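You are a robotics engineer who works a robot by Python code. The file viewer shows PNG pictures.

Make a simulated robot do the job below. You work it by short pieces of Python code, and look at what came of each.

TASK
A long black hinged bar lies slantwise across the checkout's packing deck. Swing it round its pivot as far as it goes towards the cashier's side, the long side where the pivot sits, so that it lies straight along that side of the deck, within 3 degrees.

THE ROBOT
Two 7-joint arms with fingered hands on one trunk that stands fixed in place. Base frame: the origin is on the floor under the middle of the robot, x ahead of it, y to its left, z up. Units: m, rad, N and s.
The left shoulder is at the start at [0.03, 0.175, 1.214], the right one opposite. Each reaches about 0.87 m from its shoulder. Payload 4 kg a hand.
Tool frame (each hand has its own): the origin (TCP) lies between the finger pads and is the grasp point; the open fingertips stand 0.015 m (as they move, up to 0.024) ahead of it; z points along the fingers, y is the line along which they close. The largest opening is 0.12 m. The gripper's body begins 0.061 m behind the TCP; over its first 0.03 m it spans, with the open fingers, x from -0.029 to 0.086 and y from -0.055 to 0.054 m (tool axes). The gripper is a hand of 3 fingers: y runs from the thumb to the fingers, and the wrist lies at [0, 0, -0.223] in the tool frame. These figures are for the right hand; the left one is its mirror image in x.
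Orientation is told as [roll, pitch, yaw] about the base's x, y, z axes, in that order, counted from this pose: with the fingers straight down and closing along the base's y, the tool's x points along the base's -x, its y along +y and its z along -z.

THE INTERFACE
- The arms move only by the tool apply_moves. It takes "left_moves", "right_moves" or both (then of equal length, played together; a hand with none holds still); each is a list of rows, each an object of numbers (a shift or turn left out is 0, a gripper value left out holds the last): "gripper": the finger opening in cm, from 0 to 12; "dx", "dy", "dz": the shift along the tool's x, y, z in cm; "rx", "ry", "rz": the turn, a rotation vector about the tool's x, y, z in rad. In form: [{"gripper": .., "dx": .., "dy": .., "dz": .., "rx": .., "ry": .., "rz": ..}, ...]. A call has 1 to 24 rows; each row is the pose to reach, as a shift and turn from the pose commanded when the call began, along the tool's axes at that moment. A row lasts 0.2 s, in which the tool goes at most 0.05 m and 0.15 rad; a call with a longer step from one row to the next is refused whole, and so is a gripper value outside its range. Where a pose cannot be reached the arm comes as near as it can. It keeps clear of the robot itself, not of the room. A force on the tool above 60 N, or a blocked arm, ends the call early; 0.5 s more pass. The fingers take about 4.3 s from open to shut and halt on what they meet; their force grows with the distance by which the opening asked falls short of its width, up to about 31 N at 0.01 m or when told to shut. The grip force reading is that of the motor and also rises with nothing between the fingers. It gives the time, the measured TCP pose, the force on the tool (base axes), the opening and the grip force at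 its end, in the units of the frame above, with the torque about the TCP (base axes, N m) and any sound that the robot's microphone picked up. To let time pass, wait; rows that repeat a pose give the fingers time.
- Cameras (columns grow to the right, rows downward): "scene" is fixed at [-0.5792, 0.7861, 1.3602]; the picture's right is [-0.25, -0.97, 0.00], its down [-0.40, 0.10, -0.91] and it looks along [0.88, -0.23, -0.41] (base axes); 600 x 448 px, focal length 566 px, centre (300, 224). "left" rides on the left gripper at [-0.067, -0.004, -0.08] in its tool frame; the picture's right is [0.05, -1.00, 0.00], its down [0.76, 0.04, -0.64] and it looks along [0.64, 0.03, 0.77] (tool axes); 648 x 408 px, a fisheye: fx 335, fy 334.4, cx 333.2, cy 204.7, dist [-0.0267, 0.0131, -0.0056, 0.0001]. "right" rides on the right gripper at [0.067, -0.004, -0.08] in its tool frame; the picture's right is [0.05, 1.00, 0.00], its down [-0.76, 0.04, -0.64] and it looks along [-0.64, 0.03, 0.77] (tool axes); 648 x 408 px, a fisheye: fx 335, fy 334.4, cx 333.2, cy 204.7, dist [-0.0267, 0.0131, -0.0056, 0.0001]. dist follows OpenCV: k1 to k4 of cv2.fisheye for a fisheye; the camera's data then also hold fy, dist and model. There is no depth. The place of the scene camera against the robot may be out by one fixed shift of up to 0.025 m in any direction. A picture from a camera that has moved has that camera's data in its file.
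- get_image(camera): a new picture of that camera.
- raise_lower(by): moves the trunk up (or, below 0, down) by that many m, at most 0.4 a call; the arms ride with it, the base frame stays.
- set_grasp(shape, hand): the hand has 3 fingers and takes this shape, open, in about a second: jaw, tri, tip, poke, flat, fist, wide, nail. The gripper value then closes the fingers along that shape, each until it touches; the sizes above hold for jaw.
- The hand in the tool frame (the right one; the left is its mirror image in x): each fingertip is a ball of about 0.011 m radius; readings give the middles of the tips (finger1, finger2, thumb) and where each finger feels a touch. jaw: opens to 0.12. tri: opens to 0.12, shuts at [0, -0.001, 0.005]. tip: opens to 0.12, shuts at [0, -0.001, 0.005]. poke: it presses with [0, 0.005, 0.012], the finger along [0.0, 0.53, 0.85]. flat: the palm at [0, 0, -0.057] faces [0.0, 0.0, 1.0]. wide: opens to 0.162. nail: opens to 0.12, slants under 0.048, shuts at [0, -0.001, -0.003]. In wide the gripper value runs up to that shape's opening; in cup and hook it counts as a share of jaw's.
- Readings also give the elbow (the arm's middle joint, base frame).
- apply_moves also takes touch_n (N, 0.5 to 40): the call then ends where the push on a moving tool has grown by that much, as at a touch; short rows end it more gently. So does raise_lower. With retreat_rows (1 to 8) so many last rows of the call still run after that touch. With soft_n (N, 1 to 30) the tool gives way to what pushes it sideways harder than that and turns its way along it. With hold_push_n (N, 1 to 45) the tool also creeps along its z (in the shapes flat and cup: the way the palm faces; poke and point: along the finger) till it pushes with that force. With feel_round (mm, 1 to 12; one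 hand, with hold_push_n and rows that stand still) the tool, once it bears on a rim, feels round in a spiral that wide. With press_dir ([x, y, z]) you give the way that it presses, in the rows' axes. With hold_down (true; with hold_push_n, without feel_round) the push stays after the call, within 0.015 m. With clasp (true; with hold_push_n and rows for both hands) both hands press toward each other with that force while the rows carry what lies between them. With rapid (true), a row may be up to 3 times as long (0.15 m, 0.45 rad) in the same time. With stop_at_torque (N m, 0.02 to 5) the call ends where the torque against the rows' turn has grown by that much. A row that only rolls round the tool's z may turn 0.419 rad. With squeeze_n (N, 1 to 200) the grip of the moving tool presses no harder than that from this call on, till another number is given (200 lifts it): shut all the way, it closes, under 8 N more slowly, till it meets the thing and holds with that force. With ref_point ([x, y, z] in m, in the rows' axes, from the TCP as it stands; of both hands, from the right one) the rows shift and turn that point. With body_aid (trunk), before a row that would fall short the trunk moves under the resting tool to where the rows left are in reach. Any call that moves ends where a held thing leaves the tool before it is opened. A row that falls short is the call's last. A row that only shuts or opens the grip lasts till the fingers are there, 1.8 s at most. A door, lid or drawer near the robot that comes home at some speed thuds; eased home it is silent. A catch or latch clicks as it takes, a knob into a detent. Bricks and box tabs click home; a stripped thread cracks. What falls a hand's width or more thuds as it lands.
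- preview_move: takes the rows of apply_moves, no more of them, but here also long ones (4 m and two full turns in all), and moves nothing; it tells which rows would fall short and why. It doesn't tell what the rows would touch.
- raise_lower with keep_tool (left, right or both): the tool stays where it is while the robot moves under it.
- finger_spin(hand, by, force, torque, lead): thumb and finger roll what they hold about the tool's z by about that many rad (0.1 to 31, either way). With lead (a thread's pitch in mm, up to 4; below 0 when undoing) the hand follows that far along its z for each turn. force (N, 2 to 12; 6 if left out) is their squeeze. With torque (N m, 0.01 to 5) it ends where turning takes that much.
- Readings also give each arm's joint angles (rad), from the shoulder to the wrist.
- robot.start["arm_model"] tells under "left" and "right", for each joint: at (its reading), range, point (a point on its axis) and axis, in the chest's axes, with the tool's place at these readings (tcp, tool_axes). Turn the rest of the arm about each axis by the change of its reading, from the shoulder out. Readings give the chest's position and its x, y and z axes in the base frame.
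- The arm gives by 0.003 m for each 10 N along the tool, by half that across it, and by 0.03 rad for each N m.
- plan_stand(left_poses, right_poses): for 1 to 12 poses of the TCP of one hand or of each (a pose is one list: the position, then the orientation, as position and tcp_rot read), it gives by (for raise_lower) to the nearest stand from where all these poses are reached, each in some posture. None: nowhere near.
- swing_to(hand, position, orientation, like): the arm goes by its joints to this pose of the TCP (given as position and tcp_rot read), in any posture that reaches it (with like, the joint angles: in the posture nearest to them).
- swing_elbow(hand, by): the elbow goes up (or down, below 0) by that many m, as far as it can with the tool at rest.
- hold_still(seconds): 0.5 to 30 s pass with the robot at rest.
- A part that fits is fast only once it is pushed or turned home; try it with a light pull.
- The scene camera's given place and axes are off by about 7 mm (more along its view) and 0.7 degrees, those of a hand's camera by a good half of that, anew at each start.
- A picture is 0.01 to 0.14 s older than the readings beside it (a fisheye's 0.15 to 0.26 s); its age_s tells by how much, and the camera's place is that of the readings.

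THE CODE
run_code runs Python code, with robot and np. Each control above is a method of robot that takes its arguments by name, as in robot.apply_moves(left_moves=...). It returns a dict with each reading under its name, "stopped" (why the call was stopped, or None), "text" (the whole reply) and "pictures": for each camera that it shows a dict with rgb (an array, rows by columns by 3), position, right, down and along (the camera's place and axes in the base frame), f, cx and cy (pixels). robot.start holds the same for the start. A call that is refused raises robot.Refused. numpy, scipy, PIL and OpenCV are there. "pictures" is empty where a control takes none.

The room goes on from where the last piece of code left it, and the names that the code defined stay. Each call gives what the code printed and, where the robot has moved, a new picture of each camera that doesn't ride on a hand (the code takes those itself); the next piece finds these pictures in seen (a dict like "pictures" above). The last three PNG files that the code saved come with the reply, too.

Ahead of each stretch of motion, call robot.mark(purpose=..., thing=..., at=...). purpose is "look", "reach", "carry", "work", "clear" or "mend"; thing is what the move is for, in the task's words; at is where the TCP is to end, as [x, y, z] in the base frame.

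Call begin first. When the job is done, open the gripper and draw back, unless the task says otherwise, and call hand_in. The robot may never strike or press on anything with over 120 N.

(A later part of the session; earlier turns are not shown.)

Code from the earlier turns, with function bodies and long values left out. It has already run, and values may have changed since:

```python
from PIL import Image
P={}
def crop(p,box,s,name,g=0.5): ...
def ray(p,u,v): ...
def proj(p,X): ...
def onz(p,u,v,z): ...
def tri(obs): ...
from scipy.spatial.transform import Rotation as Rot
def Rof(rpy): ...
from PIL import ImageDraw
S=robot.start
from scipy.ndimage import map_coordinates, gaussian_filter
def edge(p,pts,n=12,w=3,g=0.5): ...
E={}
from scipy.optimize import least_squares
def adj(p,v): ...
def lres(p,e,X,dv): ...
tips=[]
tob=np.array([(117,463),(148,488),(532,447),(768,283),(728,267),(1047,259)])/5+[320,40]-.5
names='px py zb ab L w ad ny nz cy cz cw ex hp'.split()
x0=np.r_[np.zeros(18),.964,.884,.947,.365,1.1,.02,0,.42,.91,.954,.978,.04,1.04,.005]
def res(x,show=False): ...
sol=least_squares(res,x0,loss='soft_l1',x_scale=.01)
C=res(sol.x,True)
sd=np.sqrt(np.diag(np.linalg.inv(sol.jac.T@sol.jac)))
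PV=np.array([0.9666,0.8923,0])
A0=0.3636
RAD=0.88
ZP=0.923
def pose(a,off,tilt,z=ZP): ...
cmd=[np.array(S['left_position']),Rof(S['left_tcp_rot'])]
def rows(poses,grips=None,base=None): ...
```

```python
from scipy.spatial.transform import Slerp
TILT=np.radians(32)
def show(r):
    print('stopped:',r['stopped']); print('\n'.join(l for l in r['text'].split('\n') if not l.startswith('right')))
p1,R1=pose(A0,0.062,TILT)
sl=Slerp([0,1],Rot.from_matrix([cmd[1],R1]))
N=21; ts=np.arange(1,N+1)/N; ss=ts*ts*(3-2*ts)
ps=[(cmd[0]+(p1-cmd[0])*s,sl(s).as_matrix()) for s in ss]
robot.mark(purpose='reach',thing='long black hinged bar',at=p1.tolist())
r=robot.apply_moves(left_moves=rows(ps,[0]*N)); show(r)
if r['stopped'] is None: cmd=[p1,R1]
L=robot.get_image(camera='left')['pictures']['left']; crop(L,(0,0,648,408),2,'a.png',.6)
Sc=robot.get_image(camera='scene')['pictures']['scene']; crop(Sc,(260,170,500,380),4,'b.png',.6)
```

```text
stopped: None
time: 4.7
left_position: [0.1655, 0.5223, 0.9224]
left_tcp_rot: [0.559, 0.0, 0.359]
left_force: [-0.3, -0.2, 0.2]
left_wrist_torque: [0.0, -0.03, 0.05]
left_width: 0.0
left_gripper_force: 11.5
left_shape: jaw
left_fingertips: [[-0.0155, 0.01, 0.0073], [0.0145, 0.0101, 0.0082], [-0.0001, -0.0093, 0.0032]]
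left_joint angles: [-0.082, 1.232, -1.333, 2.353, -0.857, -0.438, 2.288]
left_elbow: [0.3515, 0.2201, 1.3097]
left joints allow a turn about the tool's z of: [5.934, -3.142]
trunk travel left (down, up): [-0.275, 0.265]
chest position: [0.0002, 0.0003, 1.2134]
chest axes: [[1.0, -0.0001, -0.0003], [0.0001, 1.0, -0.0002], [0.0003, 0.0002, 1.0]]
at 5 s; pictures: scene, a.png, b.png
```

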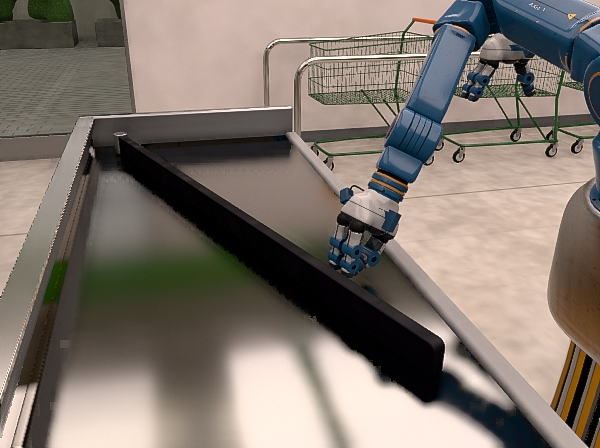

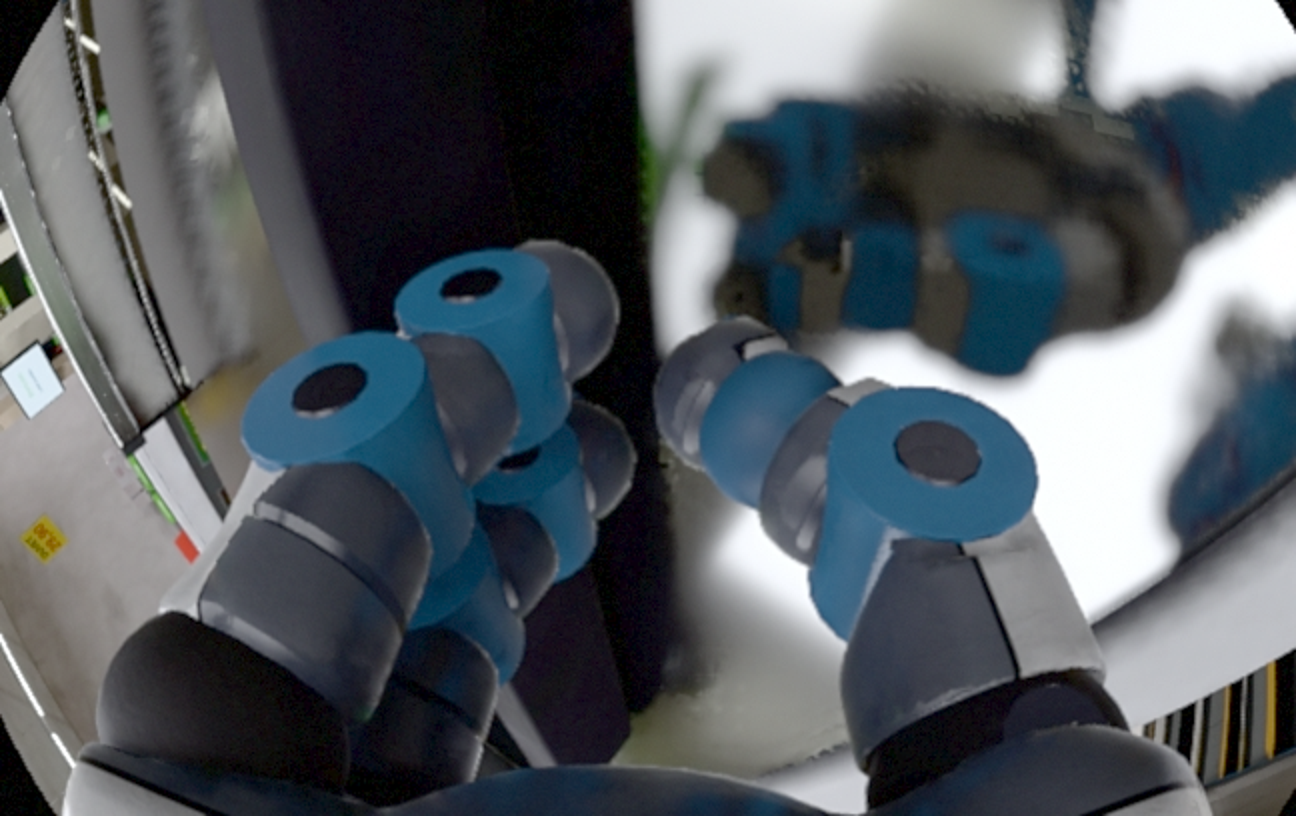

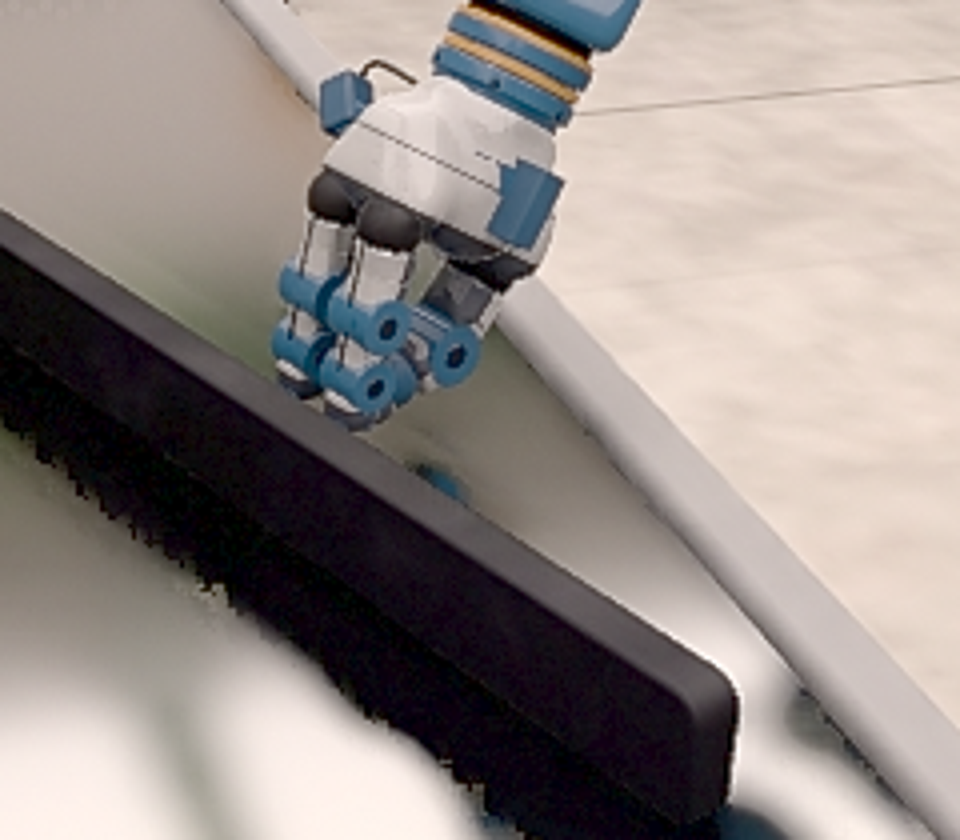

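```python
nb=np.array([-np.sin(A0),np.cos(A0),0])
for u,v in[(268,0),(305,165),(350,330)]:
    d=ray(L,u/2,v/2); k=((PV-0.0103*nb-L['position'])@nb)/(d@nb); print('top edge',(L['position']+k*d).round(4))
A1=A0-0.03
ps=[pose(A0,o,TILT) for o in np.linspace(0.062,0.035,7)[1:]]+[pose(a,0.035,TILT) for a in np.linspace(A0,A1,7)[1:]]
robot.mark(purpose='work',thing='long black hinged bar',at=pose(0,0.035,TILT)[0].tolist())
r=robot.apply_moves(left_moves=rows(ps),touch_n=15); show(r)
if r['stopped'] is None: cmd=list(ps[-1])
L=robot.get_image(camera='left')['pictures']['left']; crop(L,(0,0,648,408),2,'a.png',.6)
```

```text
top edge [0.213  0.5945 0.9408]
top edge [0.1876 0.5849 0.9411]
top edge [0.1595 0.5742 0.9425]
stopped: None
time: 7.6
left_position: [0.1471, 0.5718, 0.9224]
left_tcp_rot: [0.558, 0.002, 0.333]
left_force: [-0.3, -1.6, -0.3]
left_wrist_torque: [0.0, 0.03, 0.01]
left_width: 0.0
left_gripper_force: 3.1
left_shape: jaw
left_fingertips: [[-0.0163, 0.0052, 0.0061], [0.0163, 0.0051, 0.0068], [0.0001, -0.0065, 0.0029]]
left_joint angles: [0.077, 1.215, -1.365, 2.251, -0.915, -0.496, 2.227]
left_elbow: [0.3409, 0.2665, 1.2985]
left joints allow a turn about the tool's z of: [5.76, -3.316]
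trunk travel left (down, up): [-0.275, 0.265]
chest position: [0.0004, -0.0009, 1.2137]
chest axes: [[1.0, 0.0, -0.0005], [0.0, 1.0, 0.0001], [0.0005, -0.0001, 1.0]]
at 8 s; pictures: scene, a.png
```

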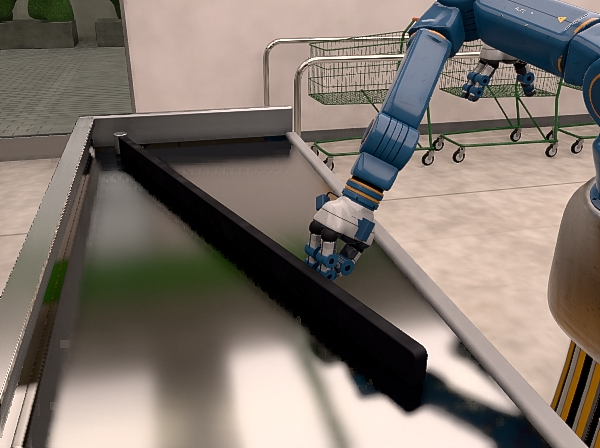

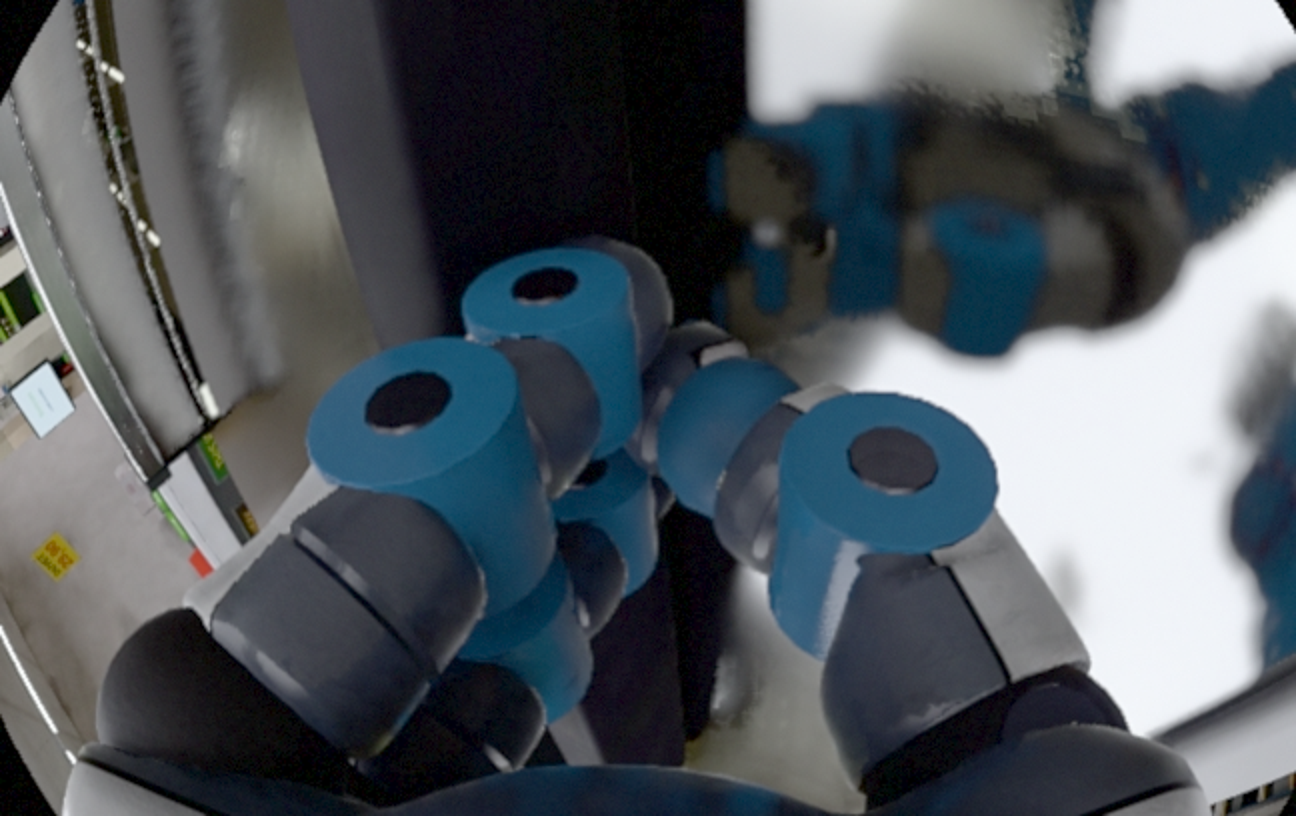

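```python
A2=0.035
N=20; ts=np.arange(1,N+1)/N; ss=ts*ts*(3-2*ts)
ps=[pose(A1+(A2-A1)*s,0.035,TILT) for s in ss]
r=robot.apply_moves(left_moves=rows(ps)); show(r)
if r['stopped'] is None and np.linalg.norm(r['left_force'])<8:
    cmd=list(ps[-1])
    ps=[pose(a,0.035,TILT) for a in np.linspace(A2,-0.035,18)[1:]]
    r=robot.apply_moves(left_moves=rows(ps),touch_n=5); show(r)
    if r['stopped'] is None: cmd=list(ps[-1])
L=robot.get_image(camera='left')['pictures']['left']; crop(L,(0,0,648,408),2,'a.png',.6)
Sc=robot.get_image(camera='scene')['pictures']['scene']; crop(Sc,(0,100,300,448),3,'b.png',.6)
```

```text
stopped: None
time: 14.3
left_position: [0.0883, 0.8273, 0.9217]
left_tcp_rot: [0.559, 0.002, 0.039]
left_force: [0.5, -1.1, -0.4]
left_wrist_torque: [0.01, 0.04, -0.01]
left_width: 0.0
left_gripper_force: 2.5
left_shape: jaw
left_fingertips: [[-0.0163, 0.0052, 0.0061], [0.0163, 0.0051, 0.0068], [0.0001, -0.0065, 0.0029]]
left_joint angles: [0.822, 1.223, -1.37, 1.333, -1.347, -0.721, 2.347]
left_elbow: [0.2185, 0.4521, 1.2266]
left joints allow a turn about the tool's z of: [5.934, -0.698]
trunk travel left (down, up): [-0.275, 0.265]
chest position: [0.0004, 0.0005, 1.2129]
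chest axes: [[1.0, 0.0, -0.0003], [0.0, 1.0, -0.0001], [0.0003, 0.0001, 1.0]]
stopped: stopped in row 13 (left hand): the force on the tool changed by as much as was asked; the commanded pose now lies on the row's line, as far along as the tool got
time: 17.5
left_position: [0.0864, 0.8665, 0.9223]
left_tcp_rot: [0.56, -0.003, -0.016]
left_force: [0.7, -2.7, -0.9]
left_wrist_torque: [0.02, 0.0, 0.0]
left_width: 0.0
left_gripper_force: 3.1
left_shape: jaw
left_fingertips: [[-0.0163, 0.0052, 0.0048], [0.0159, 0.0033, 0.0052], [0.0005, -0.0086, 0.0021]]
left_touch: [[-0.016, 0.0193, 0.0011], [0.0161, 0.0193, 0.0008], -]
left_joint angles: [0.96, 1.251, -1.36, 1.093, -1.422, -0.756, 2.443]
left_elbow: [0.1852, 0.4718, 1.2056]
left joints allow a turn about the tool's z of: [5.76, -0.524]
trunk travel left (down, up): [-0.274, 0.266]
chest position: [0.0003, 0.0001, 1.2128]
chest axes: [[1.0, 0.0, -0.0002], [0.0, 1.0, 0.0003], [0.0002, -0.0003, 1.0]]
stopped in row 13 (left hand): the force on the tool changed by as much as was asked; the commanded pose now lies on the row's line, as far along as the tool got
at 18 s; pictures: scene, a.png, b.png
```

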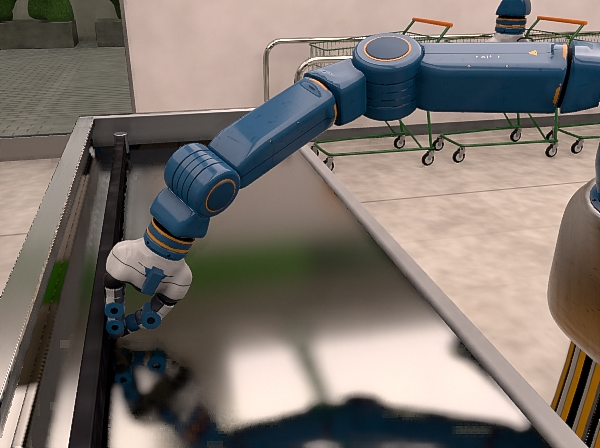

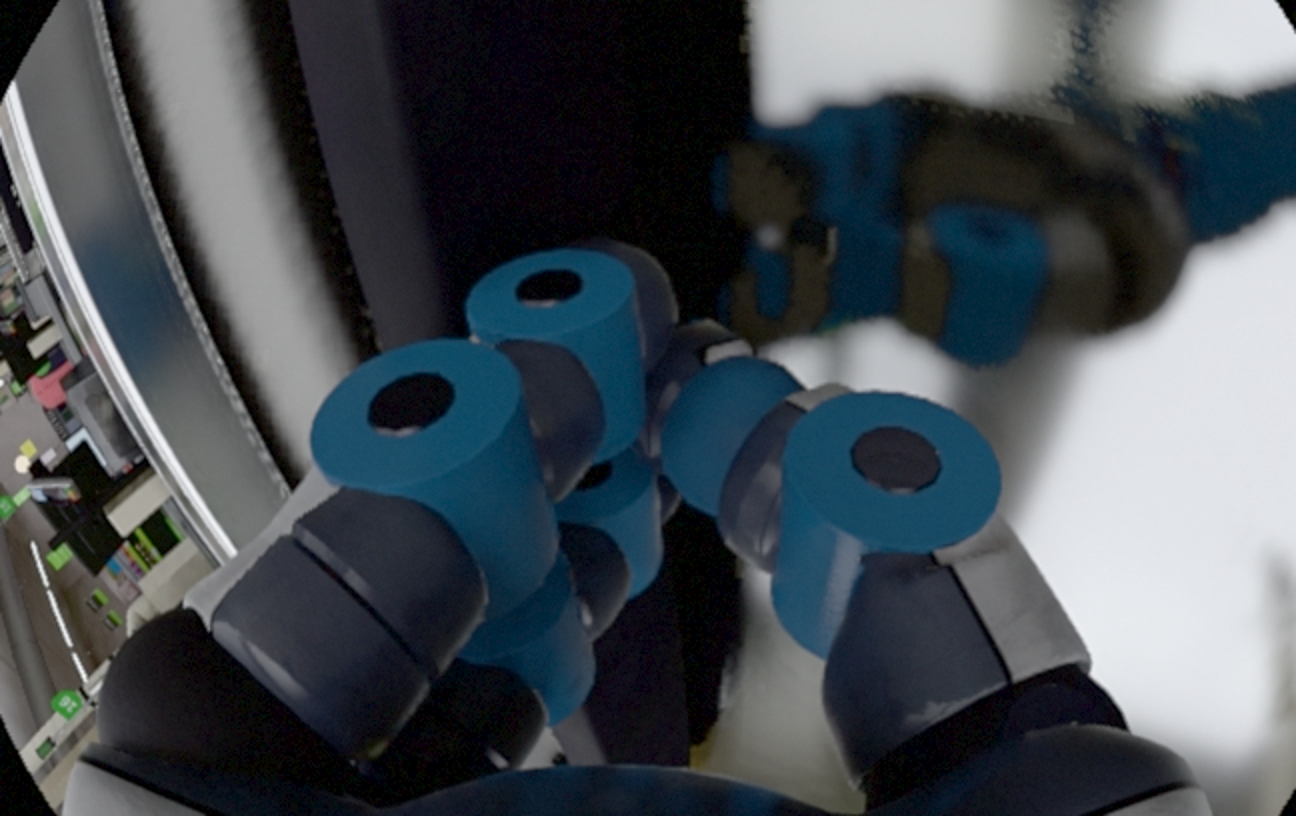

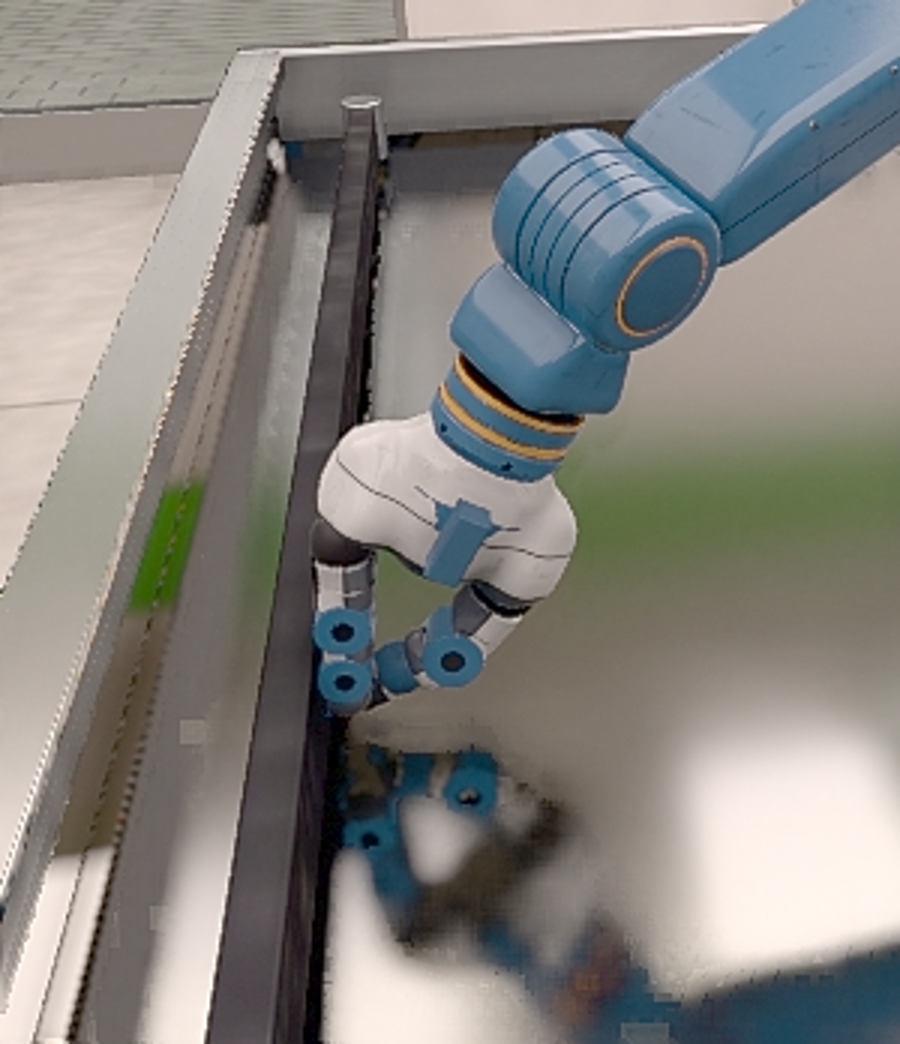

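```python
def ang(cam,e,z):
    X=np.array([onz(cam,u,v,z) for u,v in e]); k=np.polyfit(X[:,0],X[:,1],1); return np.degrees(np.arctan(k[0])).round(2),k[1].round(4),np.std(X[:,1]-np.polyval(k,X[:,0])).round(4),len(e)
def measure():
    Sc=robot.get_image(camera='scene')['pictures']['scene']
    e=edge(Sc,[(110.5,172),(69,444)],n=20,w=2.5)
    print('bar',ang(C['scene'],e,0.940),'rail',ang(C['scene'],E['s_cr_in'][1],0.9703),'near rail',ang(C['scene'],E['s_nr_in'][1],0.8925))
measure()
```

```text
bar (np.float64(-0.23), np.float64(0.9064), np.float64(0.0001), 20) rail (np.float64(-0.25), np.float64(0.9657), np.float64(0.0003), 12) near rail (np.float64(-0.54), np.float64(0.4272), np.float64(0.0012), 12)
at 20 s; pictures: none, as the robot has not moved
```

```python
cmd=[np.array(r['left_position']),Rof(r['left_tcp_rot'])]
p1=np.array([0.17,0.60,1.10]); R1=Rof([0.15,0,0])
sl=Slerp([0,1],Rot.from_matrix([cmd[1],R1]))
N=24; ts=np.arange(1,N+1)/N; ss=ts*ts*(3-2*ts)
ps=[(cmd[0]+(p1-cmd[0])*s,sl(s).as_matrix()) for s in ss]
rw=rows(ps)
for d in rw[3:]: d['gripper']=12
pv=robot.preview_move(left_moves=rw)['text']; print(pv)
if pv.startswith('every row'):
    robot.mark(purpose='clear',thing='long black hinged bar',at=p1.tolist())
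    r=robot.apply_moves(left_moves=rw); show(r)
    measure()
```

```text
every row is in reach
left fingertips at the last pose, as now bent (base frame): [[0.186, 0.606, 1.096], [0.154, 0.605, 1.096], [0.17, 0.593, 1.097]]
stopped: None
time: 28.1
left_position: [0.1715, 0.6007, 1.1006]
left_tcp_rot: [0.147, 0.005, -0.002]
left_force: [-0.3, -0.6, 0.1]
left_wrist_torque: [0.02, -0.01, -0.06]
left_width: 0.1189
left_gripper_force: 0.0
left_shape: jaw
left_fingertips: [[-0.0147, 0.0667, 0.007], [0.016, 0.0699, 0.0061], [-0.0002, -0.0717, 0.0027]]
left_joint angles: [0.058, 0.956, -1.874, 1.901, -1.998, -1.18, 2.595]
left_elbow: [0.2933, 0.2901, 1.3824]
left joints allow a turn about the tool's z of: [6.109, -0.524]
trunk travel left (down, up): [-0.274, 0.266]
chest position: [0.0004, 0.0006, 1.2124]
chest axes: [[1.0, 0.0, -0.0003], [0.0, 1.0, -0.0002], [0.0003, 0.0002, 1.0]]
bar (np.float64(-0.23), np.float64(0.9064), np.float64(0.0002), 20) rail (np.float64(-0.25), np.float64(0.9657), np.float64(0.0003), 12) near rail (np.float64(-0.54), np.float64(0.4272), np.float64(0.0012), 12)
at 28 s; pictures: scene
```

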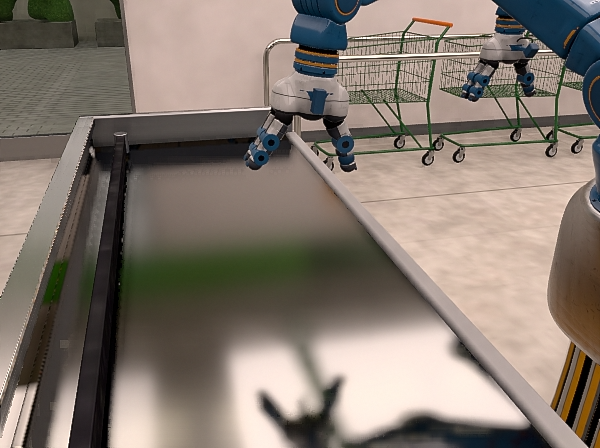

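Request:
hand_in()

```text
Handed in.
```

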